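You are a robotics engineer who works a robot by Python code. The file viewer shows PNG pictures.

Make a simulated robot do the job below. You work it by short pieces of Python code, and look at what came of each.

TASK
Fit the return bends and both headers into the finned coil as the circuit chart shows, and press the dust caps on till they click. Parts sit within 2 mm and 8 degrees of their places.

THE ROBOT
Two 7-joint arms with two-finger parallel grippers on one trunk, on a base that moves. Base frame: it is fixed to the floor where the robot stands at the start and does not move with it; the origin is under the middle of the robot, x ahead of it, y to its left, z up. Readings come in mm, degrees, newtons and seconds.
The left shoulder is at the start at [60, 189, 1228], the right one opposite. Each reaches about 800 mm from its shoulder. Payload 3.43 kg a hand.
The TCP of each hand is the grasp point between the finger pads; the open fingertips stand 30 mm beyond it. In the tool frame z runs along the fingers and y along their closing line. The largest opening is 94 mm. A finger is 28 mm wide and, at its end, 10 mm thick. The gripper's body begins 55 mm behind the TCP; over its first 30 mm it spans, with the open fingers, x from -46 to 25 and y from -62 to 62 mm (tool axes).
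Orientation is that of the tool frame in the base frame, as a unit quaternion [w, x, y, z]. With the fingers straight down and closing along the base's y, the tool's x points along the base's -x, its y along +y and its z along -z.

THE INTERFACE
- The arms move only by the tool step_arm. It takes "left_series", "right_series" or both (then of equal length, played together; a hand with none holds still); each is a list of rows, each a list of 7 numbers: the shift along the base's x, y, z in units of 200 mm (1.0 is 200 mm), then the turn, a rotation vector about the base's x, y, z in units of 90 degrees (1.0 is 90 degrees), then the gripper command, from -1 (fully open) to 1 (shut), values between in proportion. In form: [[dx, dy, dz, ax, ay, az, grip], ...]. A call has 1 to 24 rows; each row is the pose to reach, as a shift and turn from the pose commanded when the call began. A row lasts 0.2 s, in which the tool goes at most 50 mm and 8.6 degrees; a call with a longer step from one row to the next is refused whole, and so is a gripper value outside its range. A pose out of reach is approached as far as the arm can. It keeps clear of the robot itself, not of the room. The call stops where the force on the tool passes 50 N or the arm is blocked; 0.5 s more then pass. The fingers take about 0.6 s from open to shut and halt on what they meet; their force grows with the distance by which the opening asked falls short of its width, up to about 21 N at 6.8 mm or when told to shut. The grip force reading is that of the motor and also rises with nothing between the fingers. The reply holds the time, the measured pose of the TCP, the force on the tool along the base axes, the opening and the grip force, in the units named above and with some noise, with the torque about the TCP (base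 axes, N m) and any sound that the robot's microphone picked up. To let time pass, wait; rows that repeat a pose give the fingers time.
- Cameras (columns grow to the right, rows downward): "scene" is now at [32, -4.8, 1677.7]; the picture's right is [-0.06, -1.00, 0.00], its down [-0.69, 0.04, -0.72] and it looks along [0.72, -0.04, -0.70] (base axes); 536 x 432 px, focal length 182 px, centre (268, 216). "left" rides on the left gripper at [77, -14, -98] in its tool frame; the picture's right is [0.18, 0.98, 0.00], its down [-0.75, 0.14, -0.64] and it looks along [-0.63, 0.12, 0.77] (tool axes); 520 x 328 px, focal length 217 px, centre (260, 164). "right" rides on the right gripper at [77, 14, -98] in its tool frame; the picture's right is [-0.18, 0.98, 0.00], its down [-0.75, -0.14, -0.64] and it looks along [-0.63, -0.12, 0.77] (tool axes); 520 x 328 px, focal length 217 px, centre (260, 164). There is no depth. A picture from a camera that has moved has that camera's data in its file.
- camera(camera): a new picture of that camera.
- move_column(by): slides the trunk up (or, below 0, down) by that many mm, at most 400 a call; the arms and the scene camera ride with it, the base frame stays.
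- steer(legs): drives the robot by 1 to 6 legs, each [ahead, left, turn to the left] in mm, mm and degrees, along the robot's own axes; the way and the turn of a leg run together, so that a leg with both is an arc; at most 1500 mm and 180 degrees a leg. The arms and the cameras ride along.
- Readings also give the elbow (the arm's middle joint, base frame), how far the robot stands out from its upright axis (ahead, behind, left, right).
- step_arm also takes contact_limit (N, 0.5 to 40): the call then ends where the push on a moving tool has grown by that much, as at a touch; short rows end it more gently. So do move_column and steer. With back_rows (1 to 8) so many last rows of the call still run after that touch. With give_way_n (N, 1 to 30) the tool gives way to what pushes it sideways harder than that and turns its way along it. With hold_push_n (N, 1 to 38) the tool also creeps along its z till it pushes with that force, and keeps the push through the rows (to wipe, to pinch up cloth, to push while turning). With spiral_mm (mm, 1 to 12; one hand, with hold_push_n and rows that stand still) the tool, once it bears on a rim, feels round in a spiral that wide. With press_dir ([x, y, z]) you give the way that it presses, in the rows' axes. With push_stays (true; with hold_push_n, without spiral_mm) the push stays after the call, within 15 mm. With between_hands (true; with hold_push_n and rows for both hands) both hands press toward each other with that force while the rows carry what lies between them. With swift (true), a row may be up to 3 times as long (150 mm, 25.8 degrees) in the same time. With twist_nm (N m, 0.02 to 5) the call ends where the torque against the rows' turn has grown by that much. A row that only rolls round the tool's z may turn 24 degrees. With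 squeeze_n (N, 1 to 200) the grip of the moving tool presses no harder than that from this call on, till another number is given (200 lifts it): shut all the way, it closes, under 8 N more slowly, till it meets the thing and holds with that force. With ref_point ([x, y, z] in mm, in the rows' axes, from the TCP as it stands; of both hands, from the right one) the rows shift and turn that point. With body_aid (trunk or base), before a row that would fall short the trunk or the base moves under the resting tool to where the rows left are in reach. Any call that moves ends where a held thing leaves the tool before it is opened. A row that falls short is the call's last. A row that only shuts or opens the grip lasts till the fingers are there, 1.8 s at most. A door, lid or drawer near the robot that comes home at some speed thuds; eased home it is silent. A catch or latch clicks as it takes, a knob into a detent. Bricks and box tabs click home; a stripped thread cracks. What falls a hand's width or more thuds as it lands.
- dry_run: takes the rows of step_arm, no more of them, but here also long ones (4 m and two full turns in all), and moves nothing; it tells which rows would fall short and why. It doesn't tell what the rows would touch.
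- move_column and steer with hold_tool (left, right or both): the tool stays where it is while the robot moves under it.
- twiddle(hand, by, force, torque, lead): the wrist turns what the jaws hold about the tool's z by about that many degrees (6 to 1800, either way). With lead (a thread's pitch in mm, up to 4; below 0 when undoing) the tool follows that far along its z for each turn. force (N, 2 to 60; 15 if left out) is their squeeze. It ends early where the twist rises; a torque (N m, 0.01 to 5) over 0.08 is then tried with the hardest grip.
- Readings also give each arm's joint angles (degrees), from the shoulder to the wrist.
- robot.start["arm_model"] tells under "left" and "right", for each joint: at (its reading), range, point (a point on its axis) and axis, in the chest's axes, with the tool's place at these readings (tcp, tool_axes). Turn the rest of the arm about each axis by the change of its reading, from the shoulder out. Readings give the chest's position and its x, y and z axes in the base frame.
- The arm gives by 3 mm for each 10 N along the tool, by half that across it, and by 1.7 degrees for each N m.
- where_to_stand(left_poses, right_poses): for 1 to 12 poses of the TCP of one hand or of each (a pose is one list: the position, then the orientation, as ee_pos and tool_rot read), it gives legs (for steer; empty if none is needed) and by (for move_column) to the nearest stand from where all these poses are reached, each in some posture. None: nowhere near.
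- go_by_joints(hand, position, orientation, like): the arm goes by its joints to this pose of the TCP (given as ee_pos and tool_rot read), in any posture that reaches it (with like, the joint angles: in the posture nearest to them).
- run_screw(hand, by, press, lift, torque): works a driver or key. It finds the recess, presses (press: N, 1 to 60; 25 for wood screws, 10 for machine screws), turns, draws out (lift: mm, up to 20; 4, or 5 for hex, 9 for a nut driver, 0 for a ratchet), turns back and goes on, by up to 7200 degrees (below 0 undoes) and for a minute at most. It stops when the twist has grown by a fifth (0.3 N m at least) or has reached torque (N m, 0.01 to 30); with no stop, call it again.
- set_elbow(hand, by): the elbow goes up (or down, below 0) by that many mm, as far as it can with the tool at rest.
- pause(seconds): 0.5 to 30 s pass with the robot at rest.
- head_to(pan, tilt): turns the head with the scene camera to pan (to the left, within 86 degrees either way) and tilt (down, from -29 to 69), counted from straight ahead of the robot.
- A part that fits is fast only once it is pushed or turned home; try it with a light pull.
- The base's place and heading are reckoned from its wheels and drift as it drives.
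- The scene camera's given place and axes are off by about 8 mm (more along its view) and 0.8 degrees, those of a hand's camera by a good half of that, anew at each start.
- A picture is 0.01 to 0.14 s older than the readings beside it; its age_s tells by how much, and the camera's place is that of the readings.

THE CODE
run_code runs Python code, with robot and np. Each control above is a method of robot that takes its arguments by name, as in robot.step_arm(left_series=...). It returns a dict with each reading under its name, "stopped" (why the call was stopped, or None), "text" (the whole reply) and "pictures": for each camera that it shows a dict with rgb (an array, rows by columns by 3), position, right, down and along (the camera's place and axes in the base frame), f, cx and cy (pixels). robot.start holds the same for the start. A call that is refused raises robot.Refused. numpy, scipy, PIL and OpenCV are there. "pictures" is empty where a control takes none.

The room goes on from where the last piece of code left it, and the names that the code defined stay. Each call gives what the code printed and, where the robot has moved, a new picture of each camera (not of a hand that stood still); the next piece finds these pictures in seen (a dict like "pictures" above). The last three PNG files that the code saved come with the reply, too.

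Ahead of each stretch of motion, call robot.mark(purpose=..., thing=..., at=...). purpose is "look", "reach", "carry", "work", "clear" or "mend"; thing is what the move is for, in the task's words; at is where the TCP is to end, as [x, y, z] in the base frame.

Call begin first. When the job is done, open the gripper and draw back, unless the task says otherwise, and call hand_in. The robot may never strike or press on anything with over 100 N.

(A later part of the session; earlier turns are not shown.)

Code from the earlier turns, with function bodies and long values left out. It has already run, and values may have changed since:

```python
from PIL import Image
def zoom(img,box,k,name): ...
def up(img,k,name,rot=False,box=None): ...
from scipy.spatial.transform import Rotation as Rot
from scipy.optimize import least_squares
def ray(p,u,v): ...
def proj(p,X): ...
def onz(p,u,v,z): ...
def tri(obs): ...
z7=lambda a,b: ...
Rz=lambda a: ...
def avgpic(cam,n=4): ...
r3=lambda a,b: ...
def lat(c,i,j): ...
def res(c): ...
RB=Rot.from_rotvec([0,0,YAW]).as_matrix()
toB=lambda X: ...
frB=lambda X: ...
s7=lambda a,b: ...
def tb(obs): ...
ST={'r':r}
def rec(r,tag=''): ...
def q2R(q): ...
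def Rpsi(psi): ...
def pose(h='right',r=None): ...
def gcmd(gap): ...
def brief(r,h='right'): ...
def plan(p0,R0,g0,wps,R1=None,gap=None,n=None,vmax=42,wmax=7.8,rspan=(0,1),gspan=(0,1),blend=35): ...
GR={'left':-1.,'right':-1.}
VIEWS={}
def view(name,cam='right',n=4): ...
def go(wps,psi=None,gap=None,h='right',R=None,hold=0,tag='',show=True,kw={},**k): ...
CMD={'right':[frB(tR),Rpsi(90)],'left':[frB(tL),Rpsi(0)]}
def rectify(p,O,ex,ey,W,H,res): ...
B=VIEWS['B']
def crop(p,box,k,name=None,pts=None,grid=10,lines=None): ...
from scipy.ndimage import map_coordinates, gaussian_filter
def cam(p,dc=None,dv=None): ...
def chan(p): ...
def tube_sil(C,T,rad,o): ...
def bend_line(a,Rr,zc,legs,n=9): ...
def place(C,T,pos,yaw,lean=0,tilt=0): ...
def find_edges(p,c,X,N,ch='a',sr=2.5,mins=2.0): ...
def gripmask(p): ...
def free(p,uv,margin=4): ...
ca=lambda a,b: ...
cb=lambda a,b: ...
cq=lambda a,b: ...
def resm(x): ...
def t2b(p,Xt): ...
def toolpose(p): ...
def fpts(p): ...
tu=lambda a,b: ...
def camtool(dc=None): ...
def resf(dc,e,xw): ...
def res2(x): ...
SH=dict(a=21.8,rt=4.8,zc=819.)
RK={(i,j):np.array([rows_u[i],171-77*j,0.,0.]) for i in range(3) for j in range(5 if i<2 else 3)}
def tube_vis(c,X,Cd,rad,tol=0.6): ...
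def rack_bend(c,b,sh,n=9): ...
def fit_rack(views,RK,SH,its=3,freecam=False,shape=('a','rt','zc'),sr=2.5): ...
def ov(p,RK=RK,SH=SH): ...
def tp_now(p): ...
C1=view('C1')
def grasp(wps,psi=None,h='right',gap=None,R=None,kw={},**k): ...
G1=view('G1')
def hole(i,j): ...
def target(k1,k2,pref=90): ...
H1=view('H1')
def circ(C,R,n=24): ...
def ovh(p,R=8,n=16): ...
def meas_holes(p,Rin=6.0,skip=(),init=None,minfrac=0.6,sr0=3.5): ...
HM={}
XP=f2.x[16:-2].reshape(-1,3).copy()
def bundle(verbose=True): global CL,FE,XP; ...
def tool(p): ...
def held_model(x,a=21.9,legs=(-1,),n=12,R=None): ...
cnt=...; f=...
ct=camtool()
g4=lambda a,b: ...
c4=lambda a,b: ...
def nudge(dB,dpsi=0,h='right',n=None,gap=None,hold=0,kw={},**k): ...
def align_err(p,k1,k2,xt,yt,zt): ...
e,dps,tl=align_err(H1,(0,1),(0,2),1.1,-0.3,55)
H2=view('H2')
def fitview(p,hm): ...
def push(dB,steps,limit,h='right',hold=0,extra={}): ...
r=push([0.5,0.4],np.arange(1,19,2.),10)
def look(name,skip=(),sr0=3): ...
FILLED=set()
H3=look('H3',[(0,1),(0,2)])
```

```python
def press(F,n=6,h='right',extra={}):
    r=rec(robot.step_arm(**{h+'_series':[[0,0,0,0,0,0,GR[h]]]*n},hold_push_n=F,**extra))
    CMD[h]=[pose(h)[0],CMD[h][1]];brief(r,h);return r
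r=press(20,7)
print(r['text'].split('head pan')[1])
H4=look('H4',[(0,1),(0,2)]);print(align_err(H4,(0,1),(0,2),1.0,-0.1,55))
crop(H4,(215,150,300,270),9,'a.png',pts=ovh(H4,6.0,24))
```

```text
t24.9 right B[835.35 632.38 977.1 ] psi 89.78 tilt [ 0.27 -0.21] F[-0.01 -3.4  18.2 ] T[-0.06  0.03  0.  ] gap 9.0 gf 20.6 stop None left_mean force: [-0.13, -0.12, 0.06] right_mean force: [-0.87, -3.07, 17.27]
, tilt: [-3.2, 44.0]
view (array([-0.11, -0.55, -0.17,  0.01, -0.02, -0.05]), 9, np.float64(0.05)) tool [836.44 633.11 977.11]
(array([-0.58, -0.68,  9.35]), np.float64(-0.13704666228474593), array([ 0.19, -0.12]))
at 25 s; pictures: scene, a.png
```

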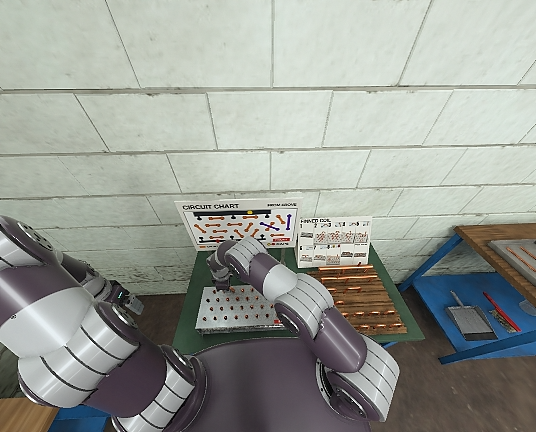

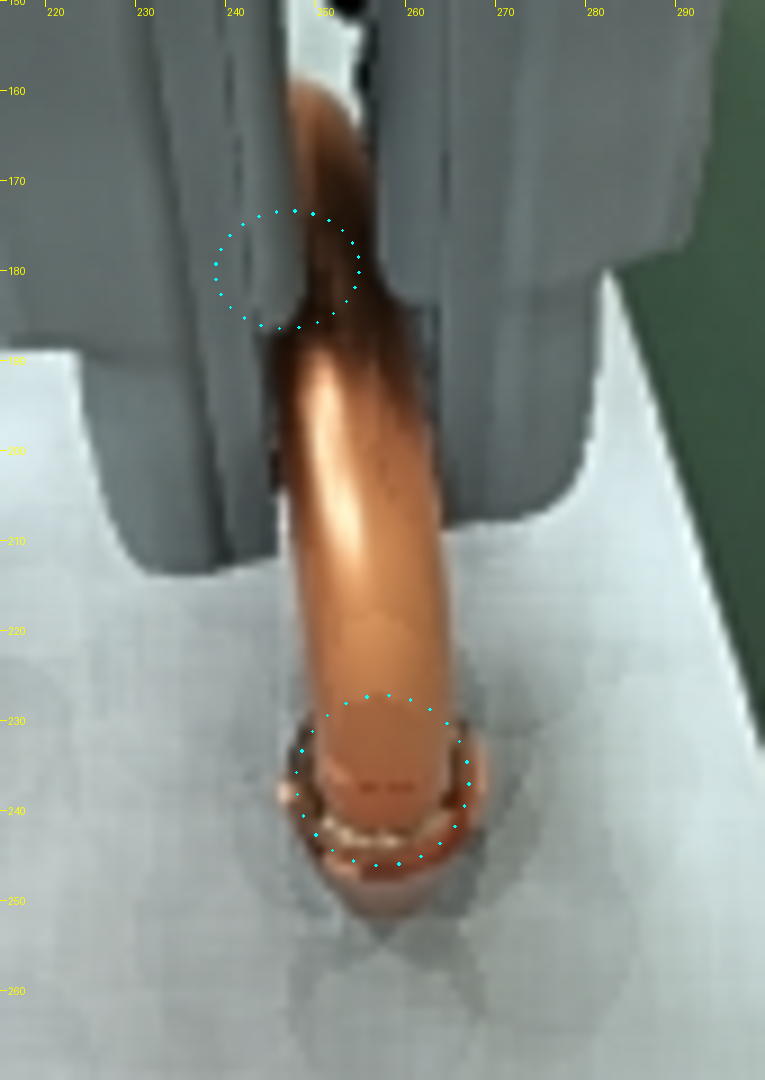

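```python
ims=[]
for vn,k in(('H1',(0,3)),('H1',(1,3)),('H1',(1,2)),('H3',(0,3)),('H3',(1,3)),('H3',(2,2))):
    p=VIEWS[vn];c=cam(p);C=hole(*k);u,v=proj(c,C);a,b=int(520-u),int(328-v)
    box=(a-18,min(b-16,328-36),a+18,min(b+20,328))
    pts=[(col,proj(c,circ(C-[0,0,d],R,20)[0])) for col,d,R in(('cyan',0,6.0),('lime',8,4.2),('yellow',11,4.2))]
    ims.append(crop(p,box,14,pts=pts,grid=0))
im=Image.new('RGB',(504*3,504*2))
for i,x in enumerate(ims): im.paste(x,(504*(i%3),504*(i//3)))
im.save('a.png')
```

```text
at 25 s; pictures: a.png
```

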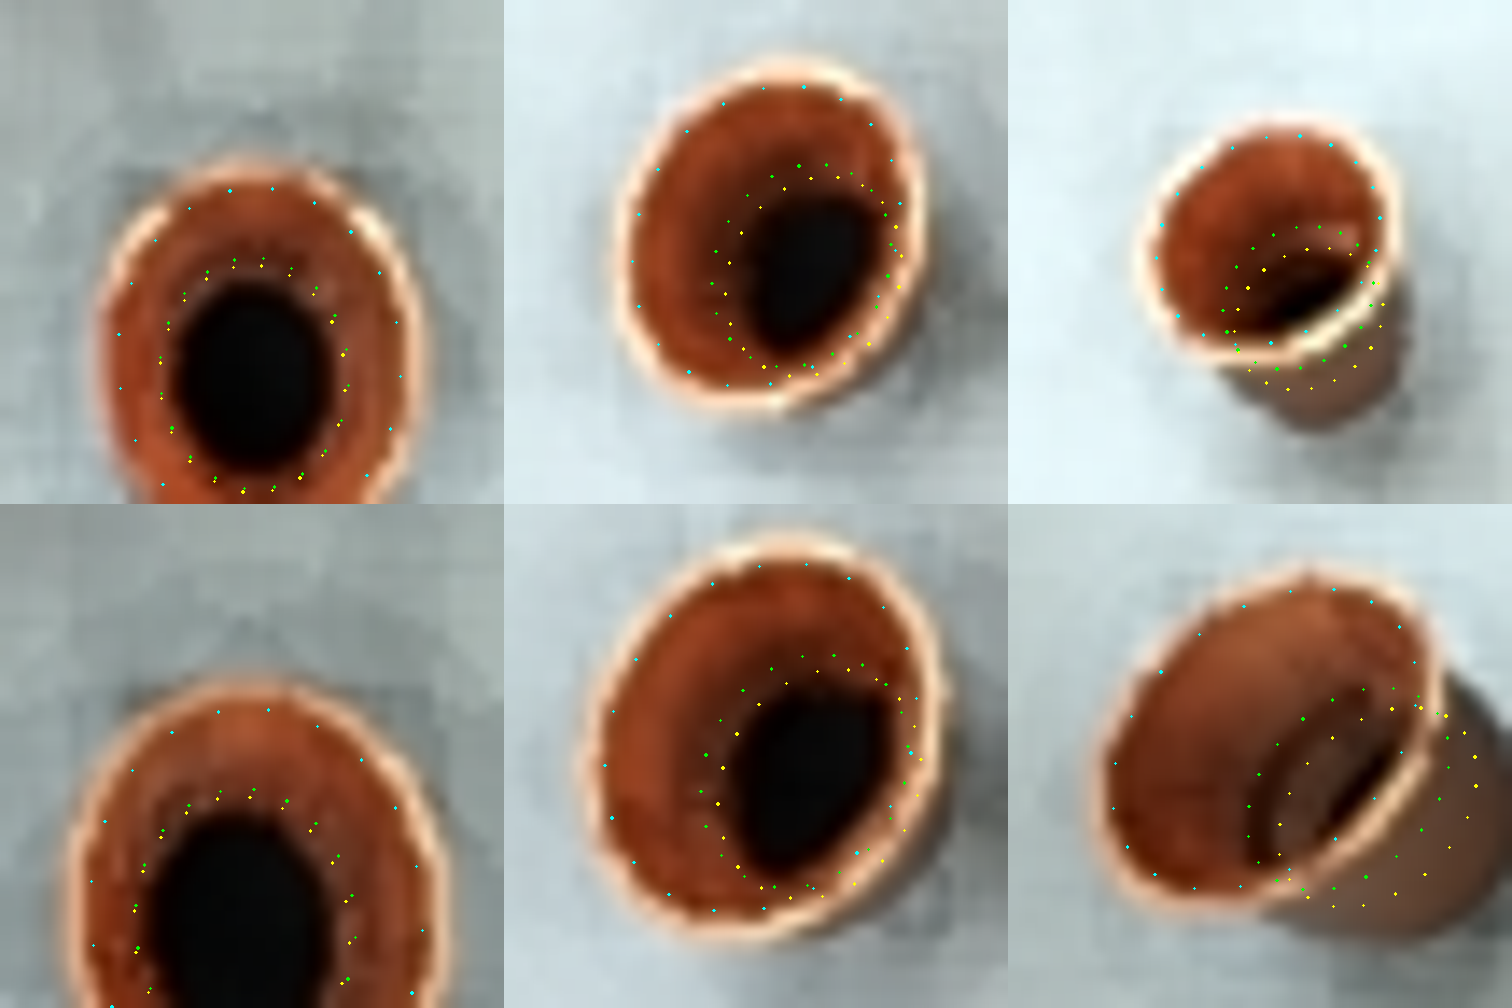

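```python
r=press(32,7)
H5=look('H5',[(0,1),(0,2)]);print(align_err(H5,(0,1),(0,2),1.0,-0.1,55))
im=Image.new('RGB',(3*540,1080))
for i,p in enumerate((H3,H4,H5)): im.paste(crop(p,(225,145,285,265),9),(540*i,0))
im.save('a.png')
```

```text
t26.5 right B[834.96 634.04 968.4 ] psi 89.94 tilt [ 0.5 -0.1] F[ 0.09 -3.78 31.3 ] T[-0.24  0.02 -0.01] gap 9.3 gf 20.6 stop None left_mean force: [-0.26, 0.02, -0.15] right_mean force: [-1.22, -2.62, 23.55]
view (array([ 1.17, -0.72, -0.38,  0.01, -0.01, -0.08]), 9, np.float64(0.06)) tool [836.43 634.07 967.54]
(array([-0.85, -1.68, 18.92]), np.float64(-0.21766859078338996), array([ 0.48, -0.08]))
at 27 s; pictures: scene, right, a.png
```

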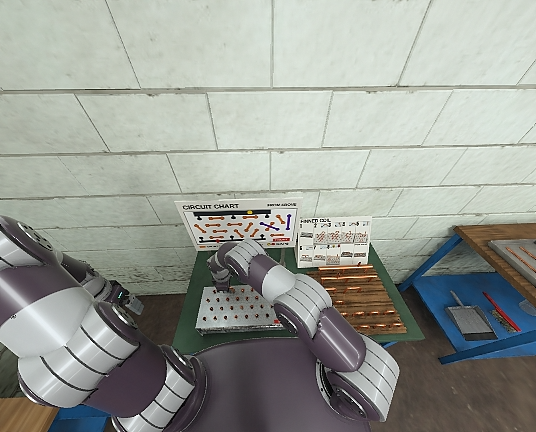

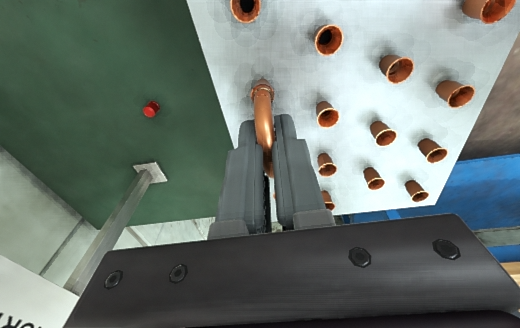

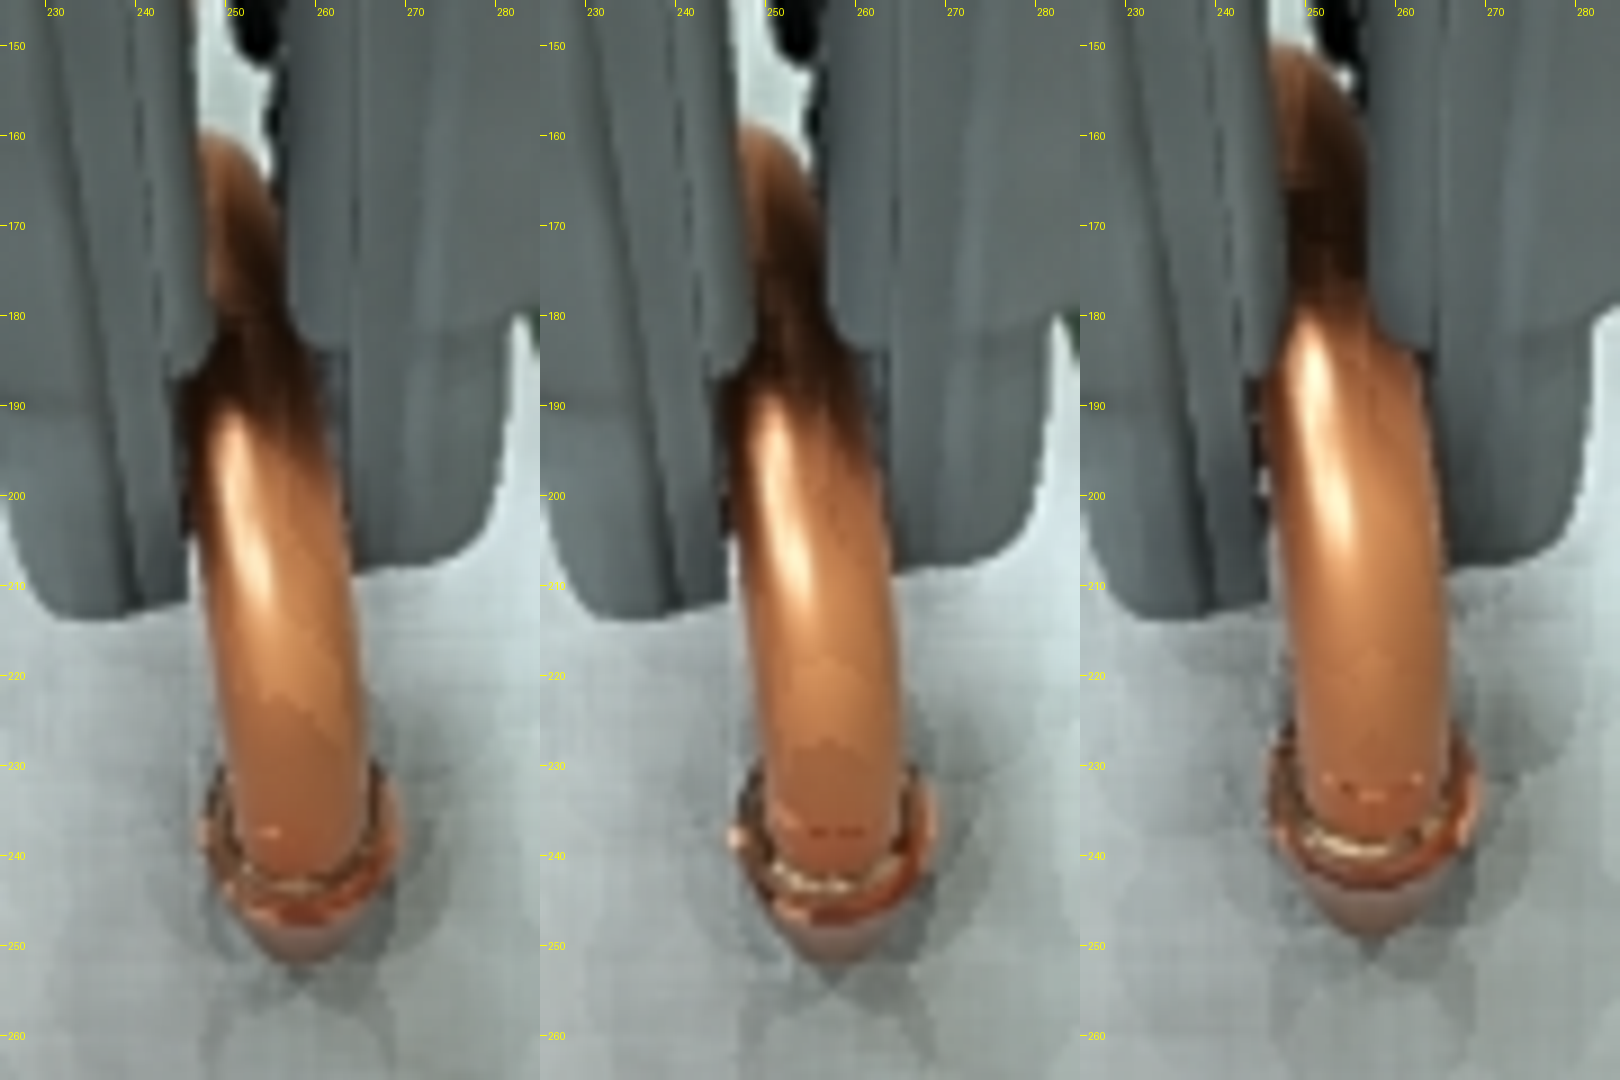

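```python
r=rec(robot.pause(seconds=0.5));brief(r)
```

```text
t27.0 right B[834.93 634.13 968.4 ] psi 89.94 tilt [ 0.5 -0.1] F[-0.59 -3.54 30.6 ] T[-0.25  0.02  0.01] gap 9.2 gf 20.4 stop None left_mean force: [-0.05, -0.01, 0.12] right_mean force: [-1.43, -2.91, 31.34]
at 27 s; pictures: scene
```

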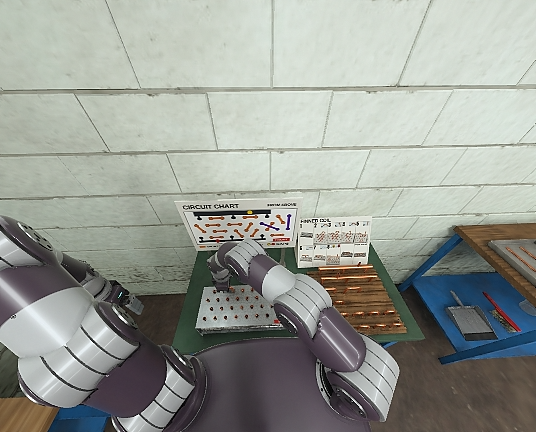

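```python
r=nudge([0,0,4],n=2,hold=1)
```

```text
t27.7 right B[835.13 634.18 968.4 ] psi 90.01 tilt [ 0.2 -0.3] F[-0.91 -3.51 22.4 ] T[-0.12  0.05  0.03] gap 9.2 gf 20.9 stop None
at 28 s; pictures: scene
```

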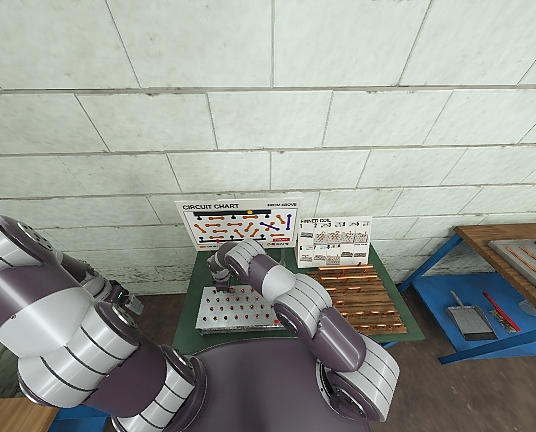

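```python
robot.mark(purpose='work',thing='short return bend',at=frB([836,633,970]).tolist())
r=nudge([0,-0.8,10.5],n=3,hold=2)
H6=look('H6',[(0,1),(0,2)])
im=Image.new('RGB',(2*540,1080))
for i,p in enumerate((H5,H6)): im.paste(crop(p,(225,145,285,265),9),(540*i,0))
im.save('a.png')
```

```text
t28.9 right B[834.24 632.32 967.5 ] psi 89.85 tilt [0.16 0.02] F[ 0.22  2.93 -1.1 ] T[ 0.1  -0.04  0.  ] gap 9.3 gf 21.1 stop None left_mean force: [-0.34, -0.17, 0.01] right_mean force: [1.48, 2.25, -0.48]
view (array([ 0.25,  0.42,  0.66, -0.  , -0.01,  0.  ]), 9, np.float64(0.05)) tool [836.21 632.83 968.08]
at 29 s; pictures: scene, a.png
```

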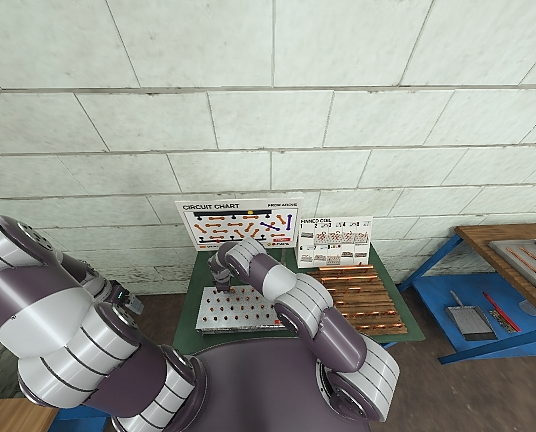

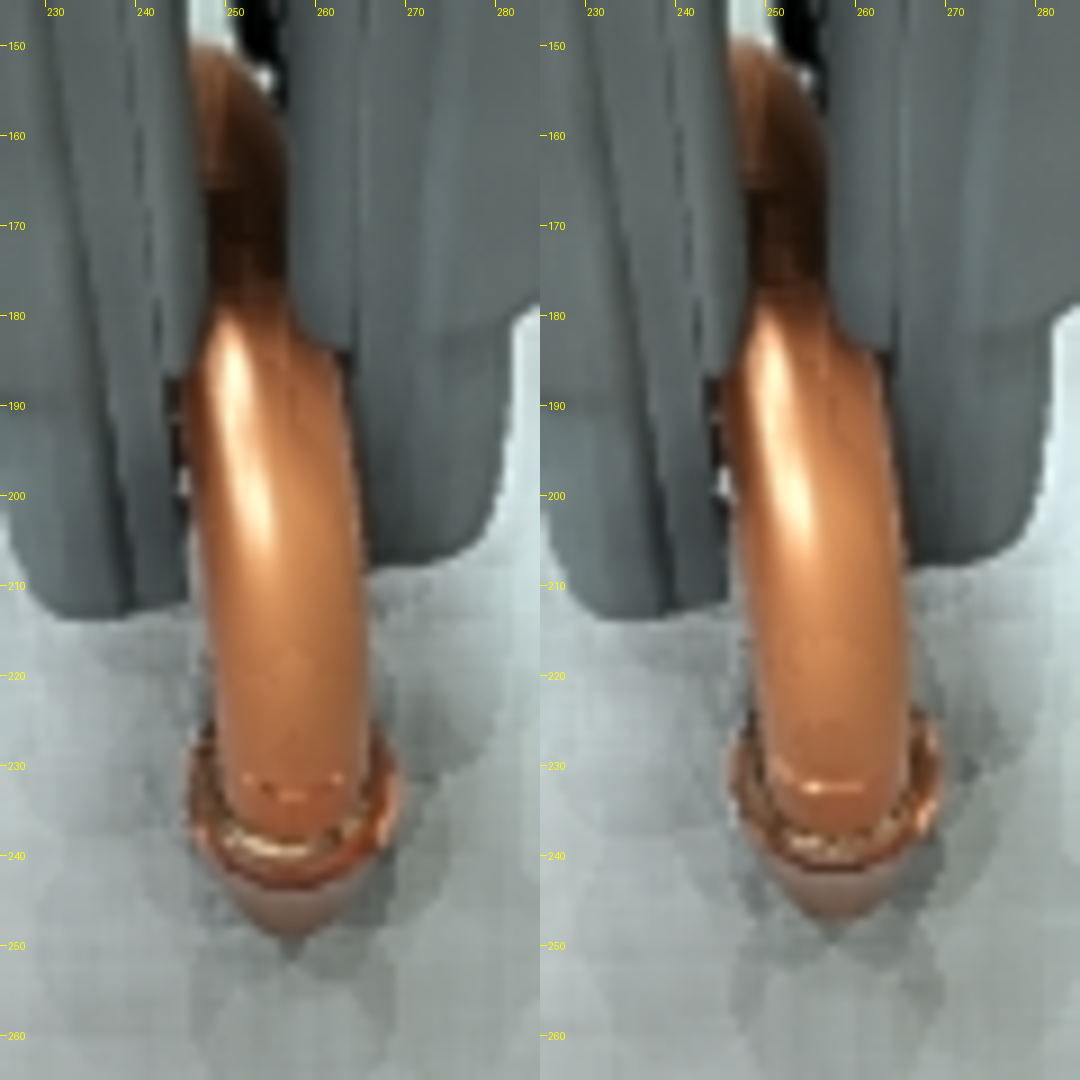

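```python
FILLED|={(0,1),(0,2)}
CMD['right'][0]=frB([834.08,631.7,969.0])
ZOFF=-0.9
def push(dB,steps,limit,h='right',hold=0,extra={}):
    p0,R0=CMD[h];rows=[[*(frB([dB[0],dB[1],-d])/200),0,0,0,GR[h]] for d in steps]
    rows=[[float(x) for x in q] for q in rows];rows+=[rows[-1]]*hold
    r=rec(robot.step_arm(**{h+'_series':rows},contact_limit=limit,**extra))
    p=p0+frB([dB[0],dB[1],-steps[-1]])
    if r['stopped']: p[2]=r[h+'_ee_pos'][2]-ZOFF-r[h+'_ft_force'][2]/2.3
    CMD[h]=[p,R0];brief(r,h);return r
def brief(r,h='right'):
    p,R=pose(h,r);M=RB.T@R.as_matrix()
    psi=np.degrees(np.arctan2(-M[1,0],-M[0,0]))
    tail=r['text'].split('head pan, tilt')[-1].split('\n')[1:]
    snd=[l for l in r['text'].split('\n') if l.startswith(h+'_mean') or 'sound' in l or 'click' in l or 'thud' in l]
    print(f"t{r['t']} {h} B{toB(p)} psi {psi:.1f} tilt {np.degrees(M[:2,2])} F{toB(r[h+'_ft_force'])} T{toB(r[h+'_ft_torque'])} gap {r[h+'_finger_gap']} gf {r[h+'_grasp_force']}",*snd,*[x[:150] for x in tail if x not in snd])
def release(gap=20,h='right'):
    r=rec(robot.step_arm(**{h+'_series':[[0,0,0,0,0,0,gcmd(gap)]]}));GR[h]=gcmd(gap);return r
def ring_meas(p,z=44,x0=23,R=5.3,zs=(34,36,38,40)):
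    ct=camtool();ct['rgb']=p['rgb'];chan(p)
    # y from the tube's sides
    C=np.array([[x0-(0.6 if zz<35 else 0.2 if zz<37 else 0),0,zz] for zz in zs],float);T=np.tile([0,0,1.],(len(C),1))
    X,N=tube_sil(C,T,4.76,ct['position']);e,nn,ok,g=find_edges(p,ct,X,N,'ch',sr=3.5,mins=2)
    f=least_squares(lambda q:((proj(ct,X+[0,q[0],0]+q[1]*N)-e)*nn).sum(1)[ok],[0,0],loss='soft_l1',f_scale=.3);y=f.x[0]
    t=np.radians(np.linspace(-40,55,21));N=np.stack([np.cos(t),np.sin(t),0*t],1)
    xs=np.arange(x0-4,x0+4,0.05);sc=[]
    def sm(x,R): q=proj(ct,np.array([x,y,z])+R*N);return map_coordinates(p['a'],[q[:,1]-.5,q[:,0]-.5],order=3).mean()
    sc=np.array([sm(x,R-1.1)+sm(x,R+1.1)-2*sm(x,R) for x in xs])
    return round(xs[np.argmax(sc)],2),round(y,2),round(f.x[1],2),round(sc.max(),1)
for p in(G1,H1,H2,H3): print(ring_meas(p))
def to_rack(k,zh=900,zc=1012,psi=89.8):
    b=RK[k];p=toB(CMD['right'][0])
    robot.mark(purpose='reach',thing='short return bend',at=frB([b[0],b[1],864]).tolist())
    wm=max(min(p[1]-60,290),b[1]+70);um=b[0]+(p[0]-b[0])*(wm-b[1])/(p[1]-b[1])
    return go([[p[0],p[1],zc],[um,wm,zc],[b[0],b[1],zh+45],[b[0],b[1],zh]],psi=psi,gap=24,blend=[22,70,30],rspan=(0.15,0.85),gspan=(0.2,0.5),vmax=47)
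robot.mark(purpose='clear',thing='short return bend',at=frB([834,632,1012]).tolist())
r=release(20)
r=to_rack((2,1))
def rack_look(name,k,near=90):
    p=view(name);c=cam(p);o=toolpose(p)[0]
    sub={q:RK[q].copy() for q in RK if q not in TAKEN and abs(RK[q][1]-RK[k][1])<near and RK[q][1]>o[1]-50};sh=dict(SH);sh['zc']=824.3
    f,cnt=fit_rack([name],sub,sh,shape=('rt',),sr=3)
    print('tool',o,[(q,(sub[q]-np.r_[RK[q][:2],0,0]).round(1).tolist(),cnt[q][0][1] if cnt[q] else 0) for q in sub])
    return p,sub[k][:2]-o[:2],sub
TAKEN={(2,2)}
p,d,sub=rack_look('C2',(2,1));print(d)
crop(p,(100,100,400,328),4,'a.png',pts=ov(p,sub,dict(SH,zc=824.3)))
```

```text
(np.float64(23.7), np.float64(-0.35), np.float64(-0.28), np.float32(13.0))
(np.float64(23.65), np.float64(-0.04), np.float64(-0.44), np.float32(6.3))
(np.float64(23.6), np.float64(-0.09), np.float64(-0.36), np.float32(8.0))
(np.float64(23.6), np.float64(0.01), np.float64(-0.42), np.float32(11.7))
t33.9 right B[791.81  92.81 898.6 ] psi 90.0 tilt [-0.16 -0.02] F[ 0.1   0.44 -0.2 ] T[0.02 0.   0.02] gap 24.1 gf 0.1
tool [791.72  93.22 901.28] [((0, 0), [-2.0, 0.2, -1.2, -2.7], 36), ((0, 1), [2.1, -0.0, 8.1, -12.5], 25), ((1, 0), [-0.6, -0.4, -0.0, -2.2], 8), ((1, 1), [-0.3, -1.7, 0.0, -0.8], 28), ((2, 0), [0.1, -3.5, -1.5, -2.4], 31), ((2, 1), [-0.9, -0.0, 0.0, 0.9], 30)]
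[-1.79  0.51]
at 34 s; pictures: scene, right, a.png
```

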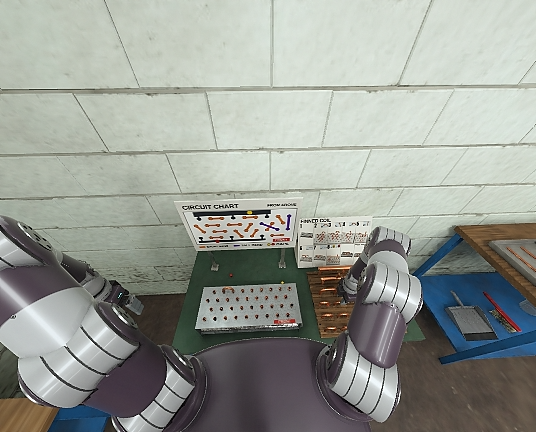

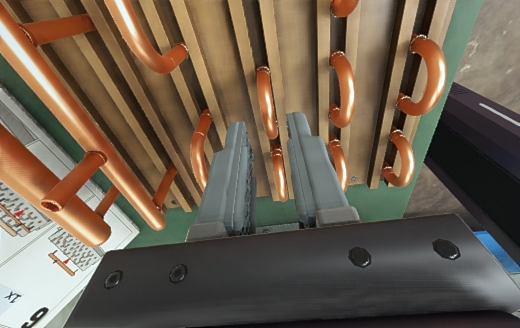

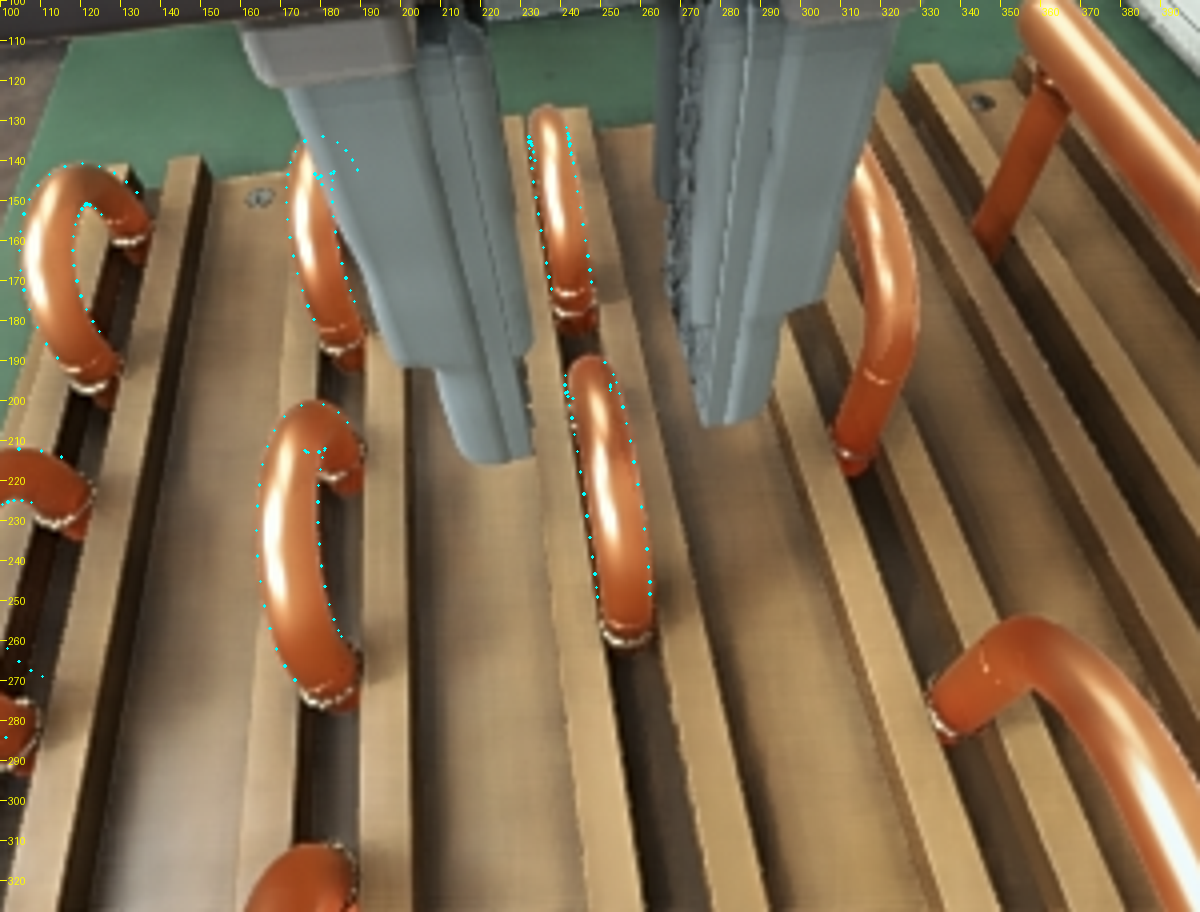

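```python
def ring_meas(p,z=44,x0=23,R=5.3,ch='ch',y0=0,span=4):
    ct=camtool();ct['rgb']=p['rgb'];chan(p)
    C=np.array([[x0-dx,y0,z-dz] for dz,dx in((10,0.6),(8,0.2),(6,0),(4,0))],float);T=np.tile([0,0,1.],(len(C),1))
    X,N=tube_sil(C,T,4.5,ct['position']);e,nn,ok,g=find_edges(p,ct,X,N,ch,sr=4,mins=2)
    f=least_squares(lambda q:np.r_[((proj(ct,X+[0,q[0],0]+q[1]*N)-e)*nn).sum(1)[ok],q[1]*.5],[0,0],loss='soft_l1',f_scale=.3);y=y0+f.x[0]
    t=np.radians(np.linspace(-40,55,21));N=np.stack([np.cos(t),np.sin(t),0*t],1)
    xs=np.arange(x0-span,x0+span,0.05)
    def sm(x,R): q=proj(ct,np.array([x,y,z])+R*N);return map_coordinates(p['a'],[q[:,1]-.5,q[:,0]-.5],order=3).mean()
    sc=np.array([sm(x,R-1.1)+sm(x,R+1.1)-2*sm(x,R) for x in xs])
    return np.array([xs[np.argmax(sc)],y,f.x[1],sc.max()])
def zest(p): return np.mean([toolpose(p)[0][2],p['tcp'][2],CMD['right'][0][2]+ZOFF,CMD['right'][0][2]+ZOFF])
def ringpts(m,z,R=5.3): return proj(camtool(),circ(np.array([m[0],m[1],z]),R,24)[0])
def rack_rel(p,a=22):
    z=zest(p)-819.4;m=ring_meas(p,z,a+0.4,ch='a');M=toolpose(p)[1]
    d=M@[m[0]-0.45-a,m[1],0]+(M@[0,0,z-44])*[1,1,0]
    print('ring',m,'z',round(z,1),'corr',d);return d,m,z
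print(ring_meas(C1,904-819.4,22.4,ch='a'))
d,m,z=rack_rel(p)
crop(p,(225,170,285,280),8,'a.png',pts=[('cyan',ringpts(m,z))])
```

```text
[23.8   0.43  0.59  8.88]
ring [23.25  1.32  0.81 13.18] z 80.1 corr [-1.47 -0.79  0.  ]
at 34 s; pictures: a.png
```

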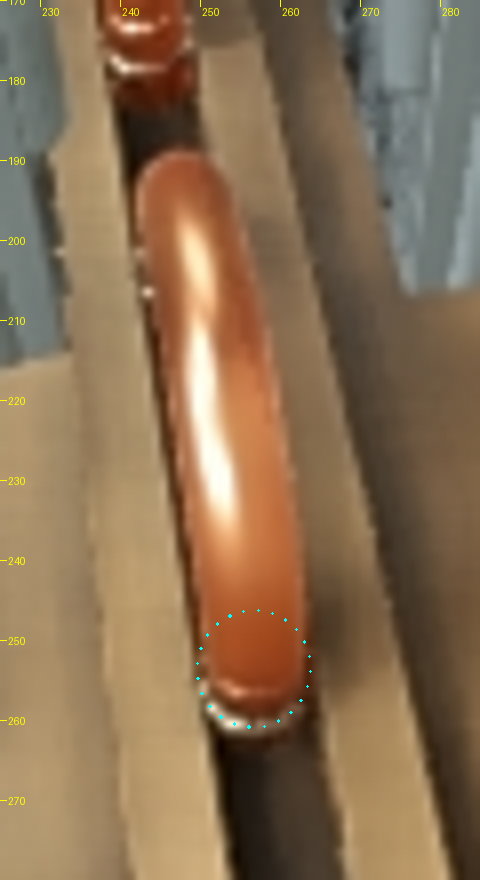

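```python
def pick(k,d,z=864):
    p=toB(CMD['right'][0]);r=grasp([[p[0]+d[0],p[1]+d[1],z]]);TAKEN.add(k)
    g=view('G');m=ring_meas(g,44,22.5,ch='a');print('held',m);return m
OFF=np.array([2.0,0.6])
def carry(k1,k2,m,pref=90,zc=1025,zh=994.5,thing='short return bend',a=22,zlift=925):
    T,ps=target(k1,k2,pref);M=RB.T@Rpsi(ps).as_matrix()
    T=T-M@[m[0]-0.45-a,m[1]*0.3,0];T[:2]-=OFF
    p=toB(CMD['right'][0])
    robot.mark(purpose='carry',thing=thing,at=frB([T[0],T[1],zh-16]).tolist())
    wm=min(max(p[1]+70,250),T[1]-70);um=p[0]+(T[0]-p[0])*(wm-p[1])/(T[1]-p[1])
    return go([[p[0],p[1],zlift+30],[um,wm,zc],[T[0],T[1],zc],[T[0],T[1],zh]],psi=ps-0.15,blend=[35,60,22],rspan=(0.25,0.9),vmax=47)
def coil_look(name,k1,k2,a=22,zr=44,show=True):
    p=look(name,[k1,k2]);m=ring_meas(p,zr,a+0.5)
    e,dps,tl=align_err(p,k1,k2,m[0]-0.45-a,m[1],zr+12)
    print('ring',m,'err',e,'dpsi',round(dps,2),'tilt',tl,'cmd offset',tool(p)[0]-toB(CMD['right'][0]))
    if show: crop(p,(190,150,330,300),6,'a.png',pts=ovh(p,6.0,20)+[('lime',ringpts(m,zr))])
    return e,dps
m=pick((2,1),d)
K=((1,0),(2,0))
r=carry(*K,m,pref=60)
e,dps=coil_look('H7',*K)
```

```text
t35.6 right B[789.71  93.44 864.4 ] psi 90.0 tilt [-0.25  0.05] F[ 0.53 -0.08 -0.2 ] T[-0.04  0.   -0.03] gap 9.1 gf 20.3 right_mean force: [0.07, -0.29, 0.01]
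held [22.9   0.02  0.22 19.2 ]
t40.8 right B[778.82 708.08 993.4 ] psi 29.6 tilt [-0.21 -0.08] F[-0.32 -0.8  -1.  ] T[-0.01  0.01  0.02] gap 9.1 gf 21.1
view (array([ 0.8 , -0.54, -1.16, -0.1 , -0.02, -0.02]), 9, np.float64(0.1)) tool [779.4  708.32 993.62]
ring [22.9  -0.1  -0.12  7.05] err [ 0.59  0.73 -6.16] dpsi 0.11 tilt [-0.28 -0.13] cmd offset [ 1.63  0.08 -0.88]
at 41 s; pictures: scene, right, a.png
```

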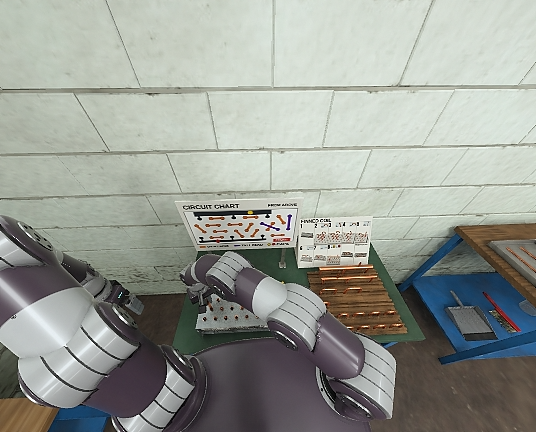

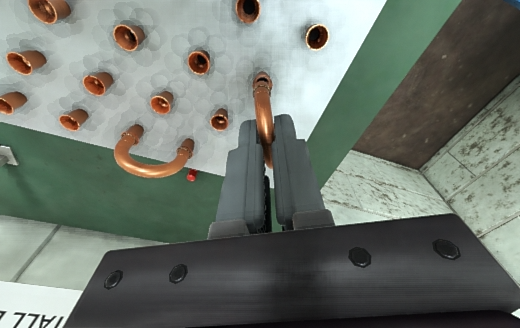

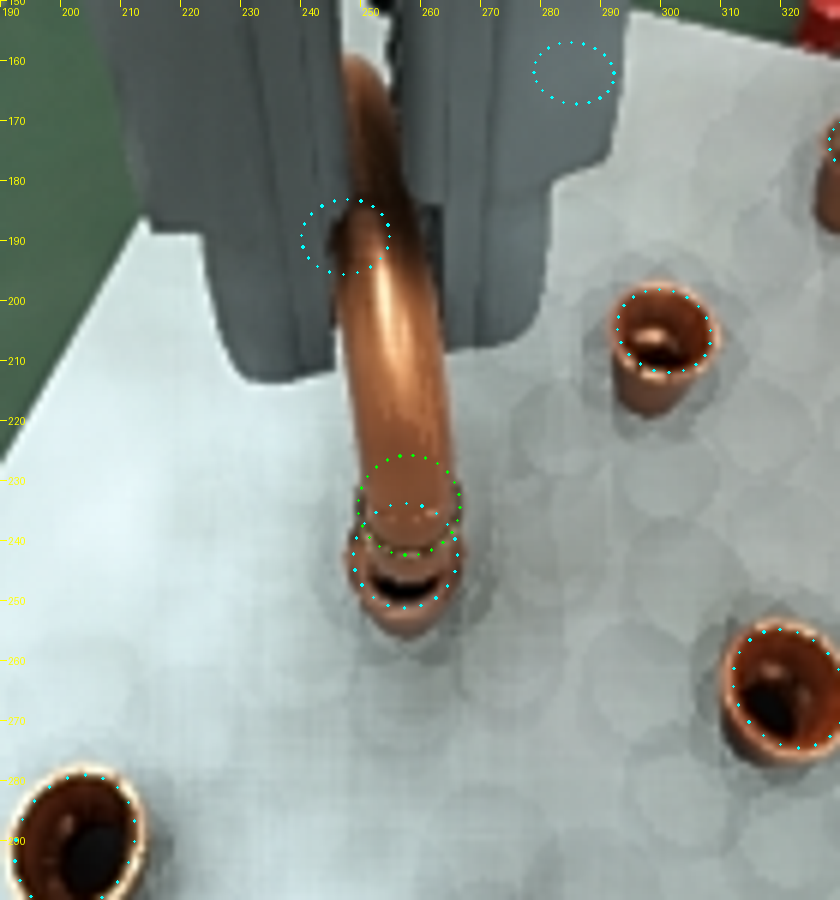

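```python
def seated_fit(p,k1,k2,zc0=937,a=22,Rr=None,show=None):
    c=cam(p);T,ps=target(k1,k2);x=np.array([0,0,zc0,0,0,4.7])
    def mod(x,n=12):
        C,Tn=bend_line(a,Rr or a,0,[],n);C,Tn=place(C,Tn,[T[0]+x[0],T[1]+x[1],x[2]],ps,x[3],x[4]);return (*tube_sil(C,Tn,x[5],c['position']),C)
    for it in range(4):
        X,N,C=mod(x);e,nn,ok,g=find_edges(p,c,X,N,'ch',sr=2.5,mins=3);ok&=free(p,e)&tube_vis(c,X,mod(x,40)[2],x[5])
        f=least_squares(lambda y:np.r_[((proj(c,mod(y)[0])-e)*nn).sum(1)[ok]/.25,y[:2]/.3,y[3:5]/2,(y[5]-4.7)/.3],x,loss='soft_l1');x=f.x
    if show:
        uv=proj(c,X);a0,b0=(np.array([520,328])-uv.mean(0)).astype(int)
        crop(p,(max(a0-55,0),max(b0-40,0),min(a0+55,520),min(b0+50,328)),11,show,pts=[('cyan',proj(c,mod(x)[0][ok]))]+[('lime',proj(c,circ(hole(*k),6.7,20)[0])) for k in(k1,k2)])
    return x,int(ok.sum())
print(seated_fit(VIEWS['H7'],(0,1),(0,2),show='a.png'))
```

```text
(array([ -0.13,  -0.08, 940.43,  -0.02,  -8.83,   4.52]), 48)
at 41 s; pictures: a.png
```

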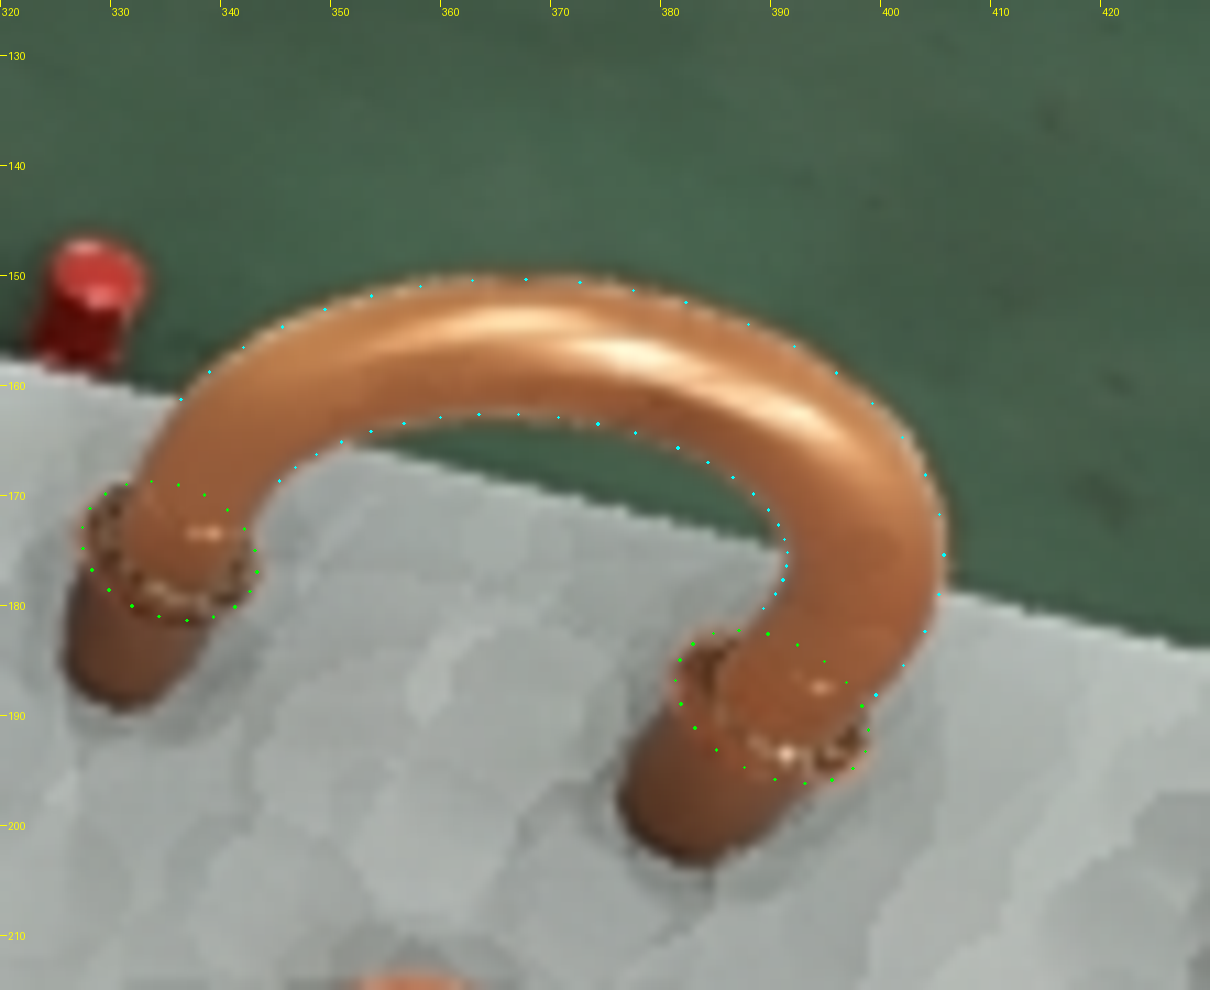

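```python
def insert(e,K,name='S',limit=9,thing='short return bend',zseat=978.5,zr=44,a=22):
    z0=CMD['right'][0][2]+ZOFF;D=z0-zseat
    robot.mark(purpose='work',thing=thing,at=[*CMD['right'][0][:2].tolist(),zseat])
    steps=np.r_[1.5,np.linspace(4,D-1,max(2,int(round((D-5)/3.2))+1)),D+1.2,D+3.4,D+5.6,D+7.8]
    r=push(e[:2],steps,limit)
    p=look(name,K);m=ring_meas(p,zr,a+0.5);o=tool(p)[0]
    print('seat z',round(o[2],2),'ring',m,'err',align_err(p,*K,m[0]-0.45-a,m[1],zr+12)[0])
    return p,o[2],m
p,z,m2=insert(e,K)
crop(p,(215,145,295,265),8,'a.png')
```

```text
t43.1 right B[778.44 708.81 979.2 ] psi 29.7 tilt [-0.21 -0.08] F[-2.13  0.31  1.5 ] T[0.02 0.09 0.01] gap 9.1 gf 21.3 stopped in row 9 (right hand): the force on the tool changed by as much as was asked; the commanded pose now lies on the row's line, as far along as t
view (array([ 0.28, -0.43, -0.91, -0.11,  0.04, -0.11]), 8, np.float64(0.21)) tool [779.74 709.23 979.15]
seat z 979.15 ring [22.95 -0.03 -0.11 11.79] err [ 0.26 -0.19  8.31]
at 43 s; pictures: scene, right, a.png
```

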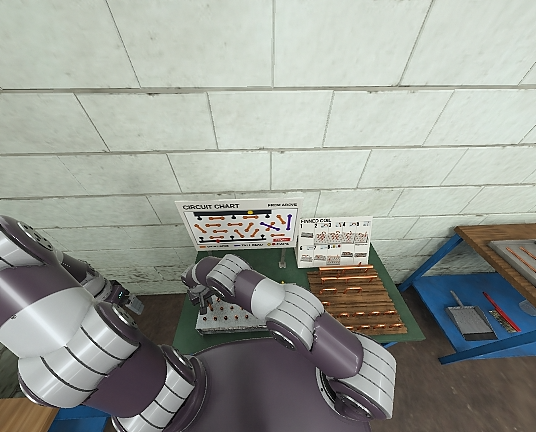

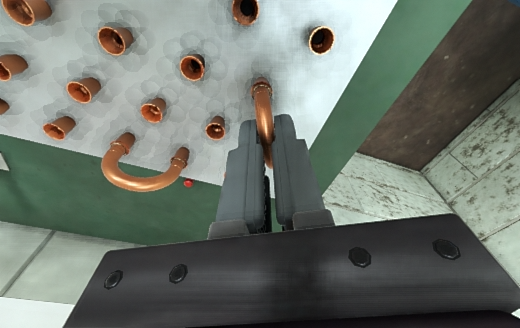

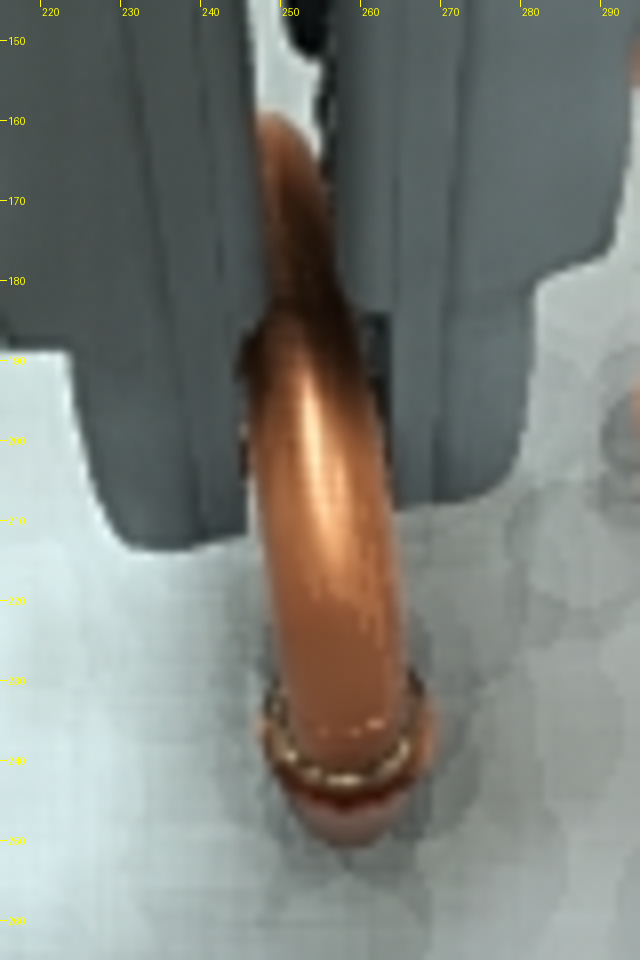

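```python
def fetch(k,Kprev,zc=1012):
    FILLED.update(Kprev)
    robot.mark(purpose='clear',thing='short return bend',at=[*CMD['right'][0][:2].tolist(),zc])
    release(19);r=to_rack(k,zc=zc)
    p=view('C');d,m,z=rack_rel(p)
    crop(p,(100,100,400,328),4,'b.png',pts=[('cyan',ringpts(m,z))])
    assert np.abs(d[:2]).max()<3.3 and m[3]>4 and not r['stopped'],'check the rack picture'
    m=pick(k,d)
    assert 8.3<ST['r']['right_finger_gap']<10 and abs(m[0]-22.5)<2,'check the grip'
    return m
m=fetch((2,0),K)
K=((1,1),(1,2))
r=carry(*K,m,zc=1032)
e,dps=coil_look('H8',*K)
```

```text
t48.2 right B[791.13 169.78 899.2 ] psi 90.0 tilt [-0.16 -0.02] F[ 0.71  0.48 -0.6 ] T[ 0.02 -0.01  0.  ] gap 24.2 gf 0.1
ring [23.4   0.41  0.54  8.61] z 79.8 corr [-0.57 -1.12  0.01]
t49.9 right B[791.31 169.   862.8 ] psi 90.0 tilt [-0.23 -0.11] F[ 0.35  0.7  -0.9 ] T[-0.01 -0.01  0.02] gap 8.9 gf 21.1 right_mean force: [-0.32, -0.06, 0.06]
held [22.35 -0.44  0.05 15.99]
t54.5 right B[797.09 651.27 993.5 ] psi 89.9 tilt [-0.3 -0.2] F[-1.1  -0.57  0.  ] T[0.02 0.   0.03] gap 8.9 gf 21.2
view (array([ 1.08, -0.33, -0.61,  0.01, -0.02, -0.07]), 6, np.float64(0.05)) tool [797.99 652.54 993.37]
ring [22.3  -0.22 -0.02 11.74] err [ 0.1   1.02 -5.91] dpsi -0.03 tilt [-0.15 -0.21] cmd offset [ 1.97 -0.27 -1.13]
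at 55 s; pictures: scene, right, b.png, a.png
```

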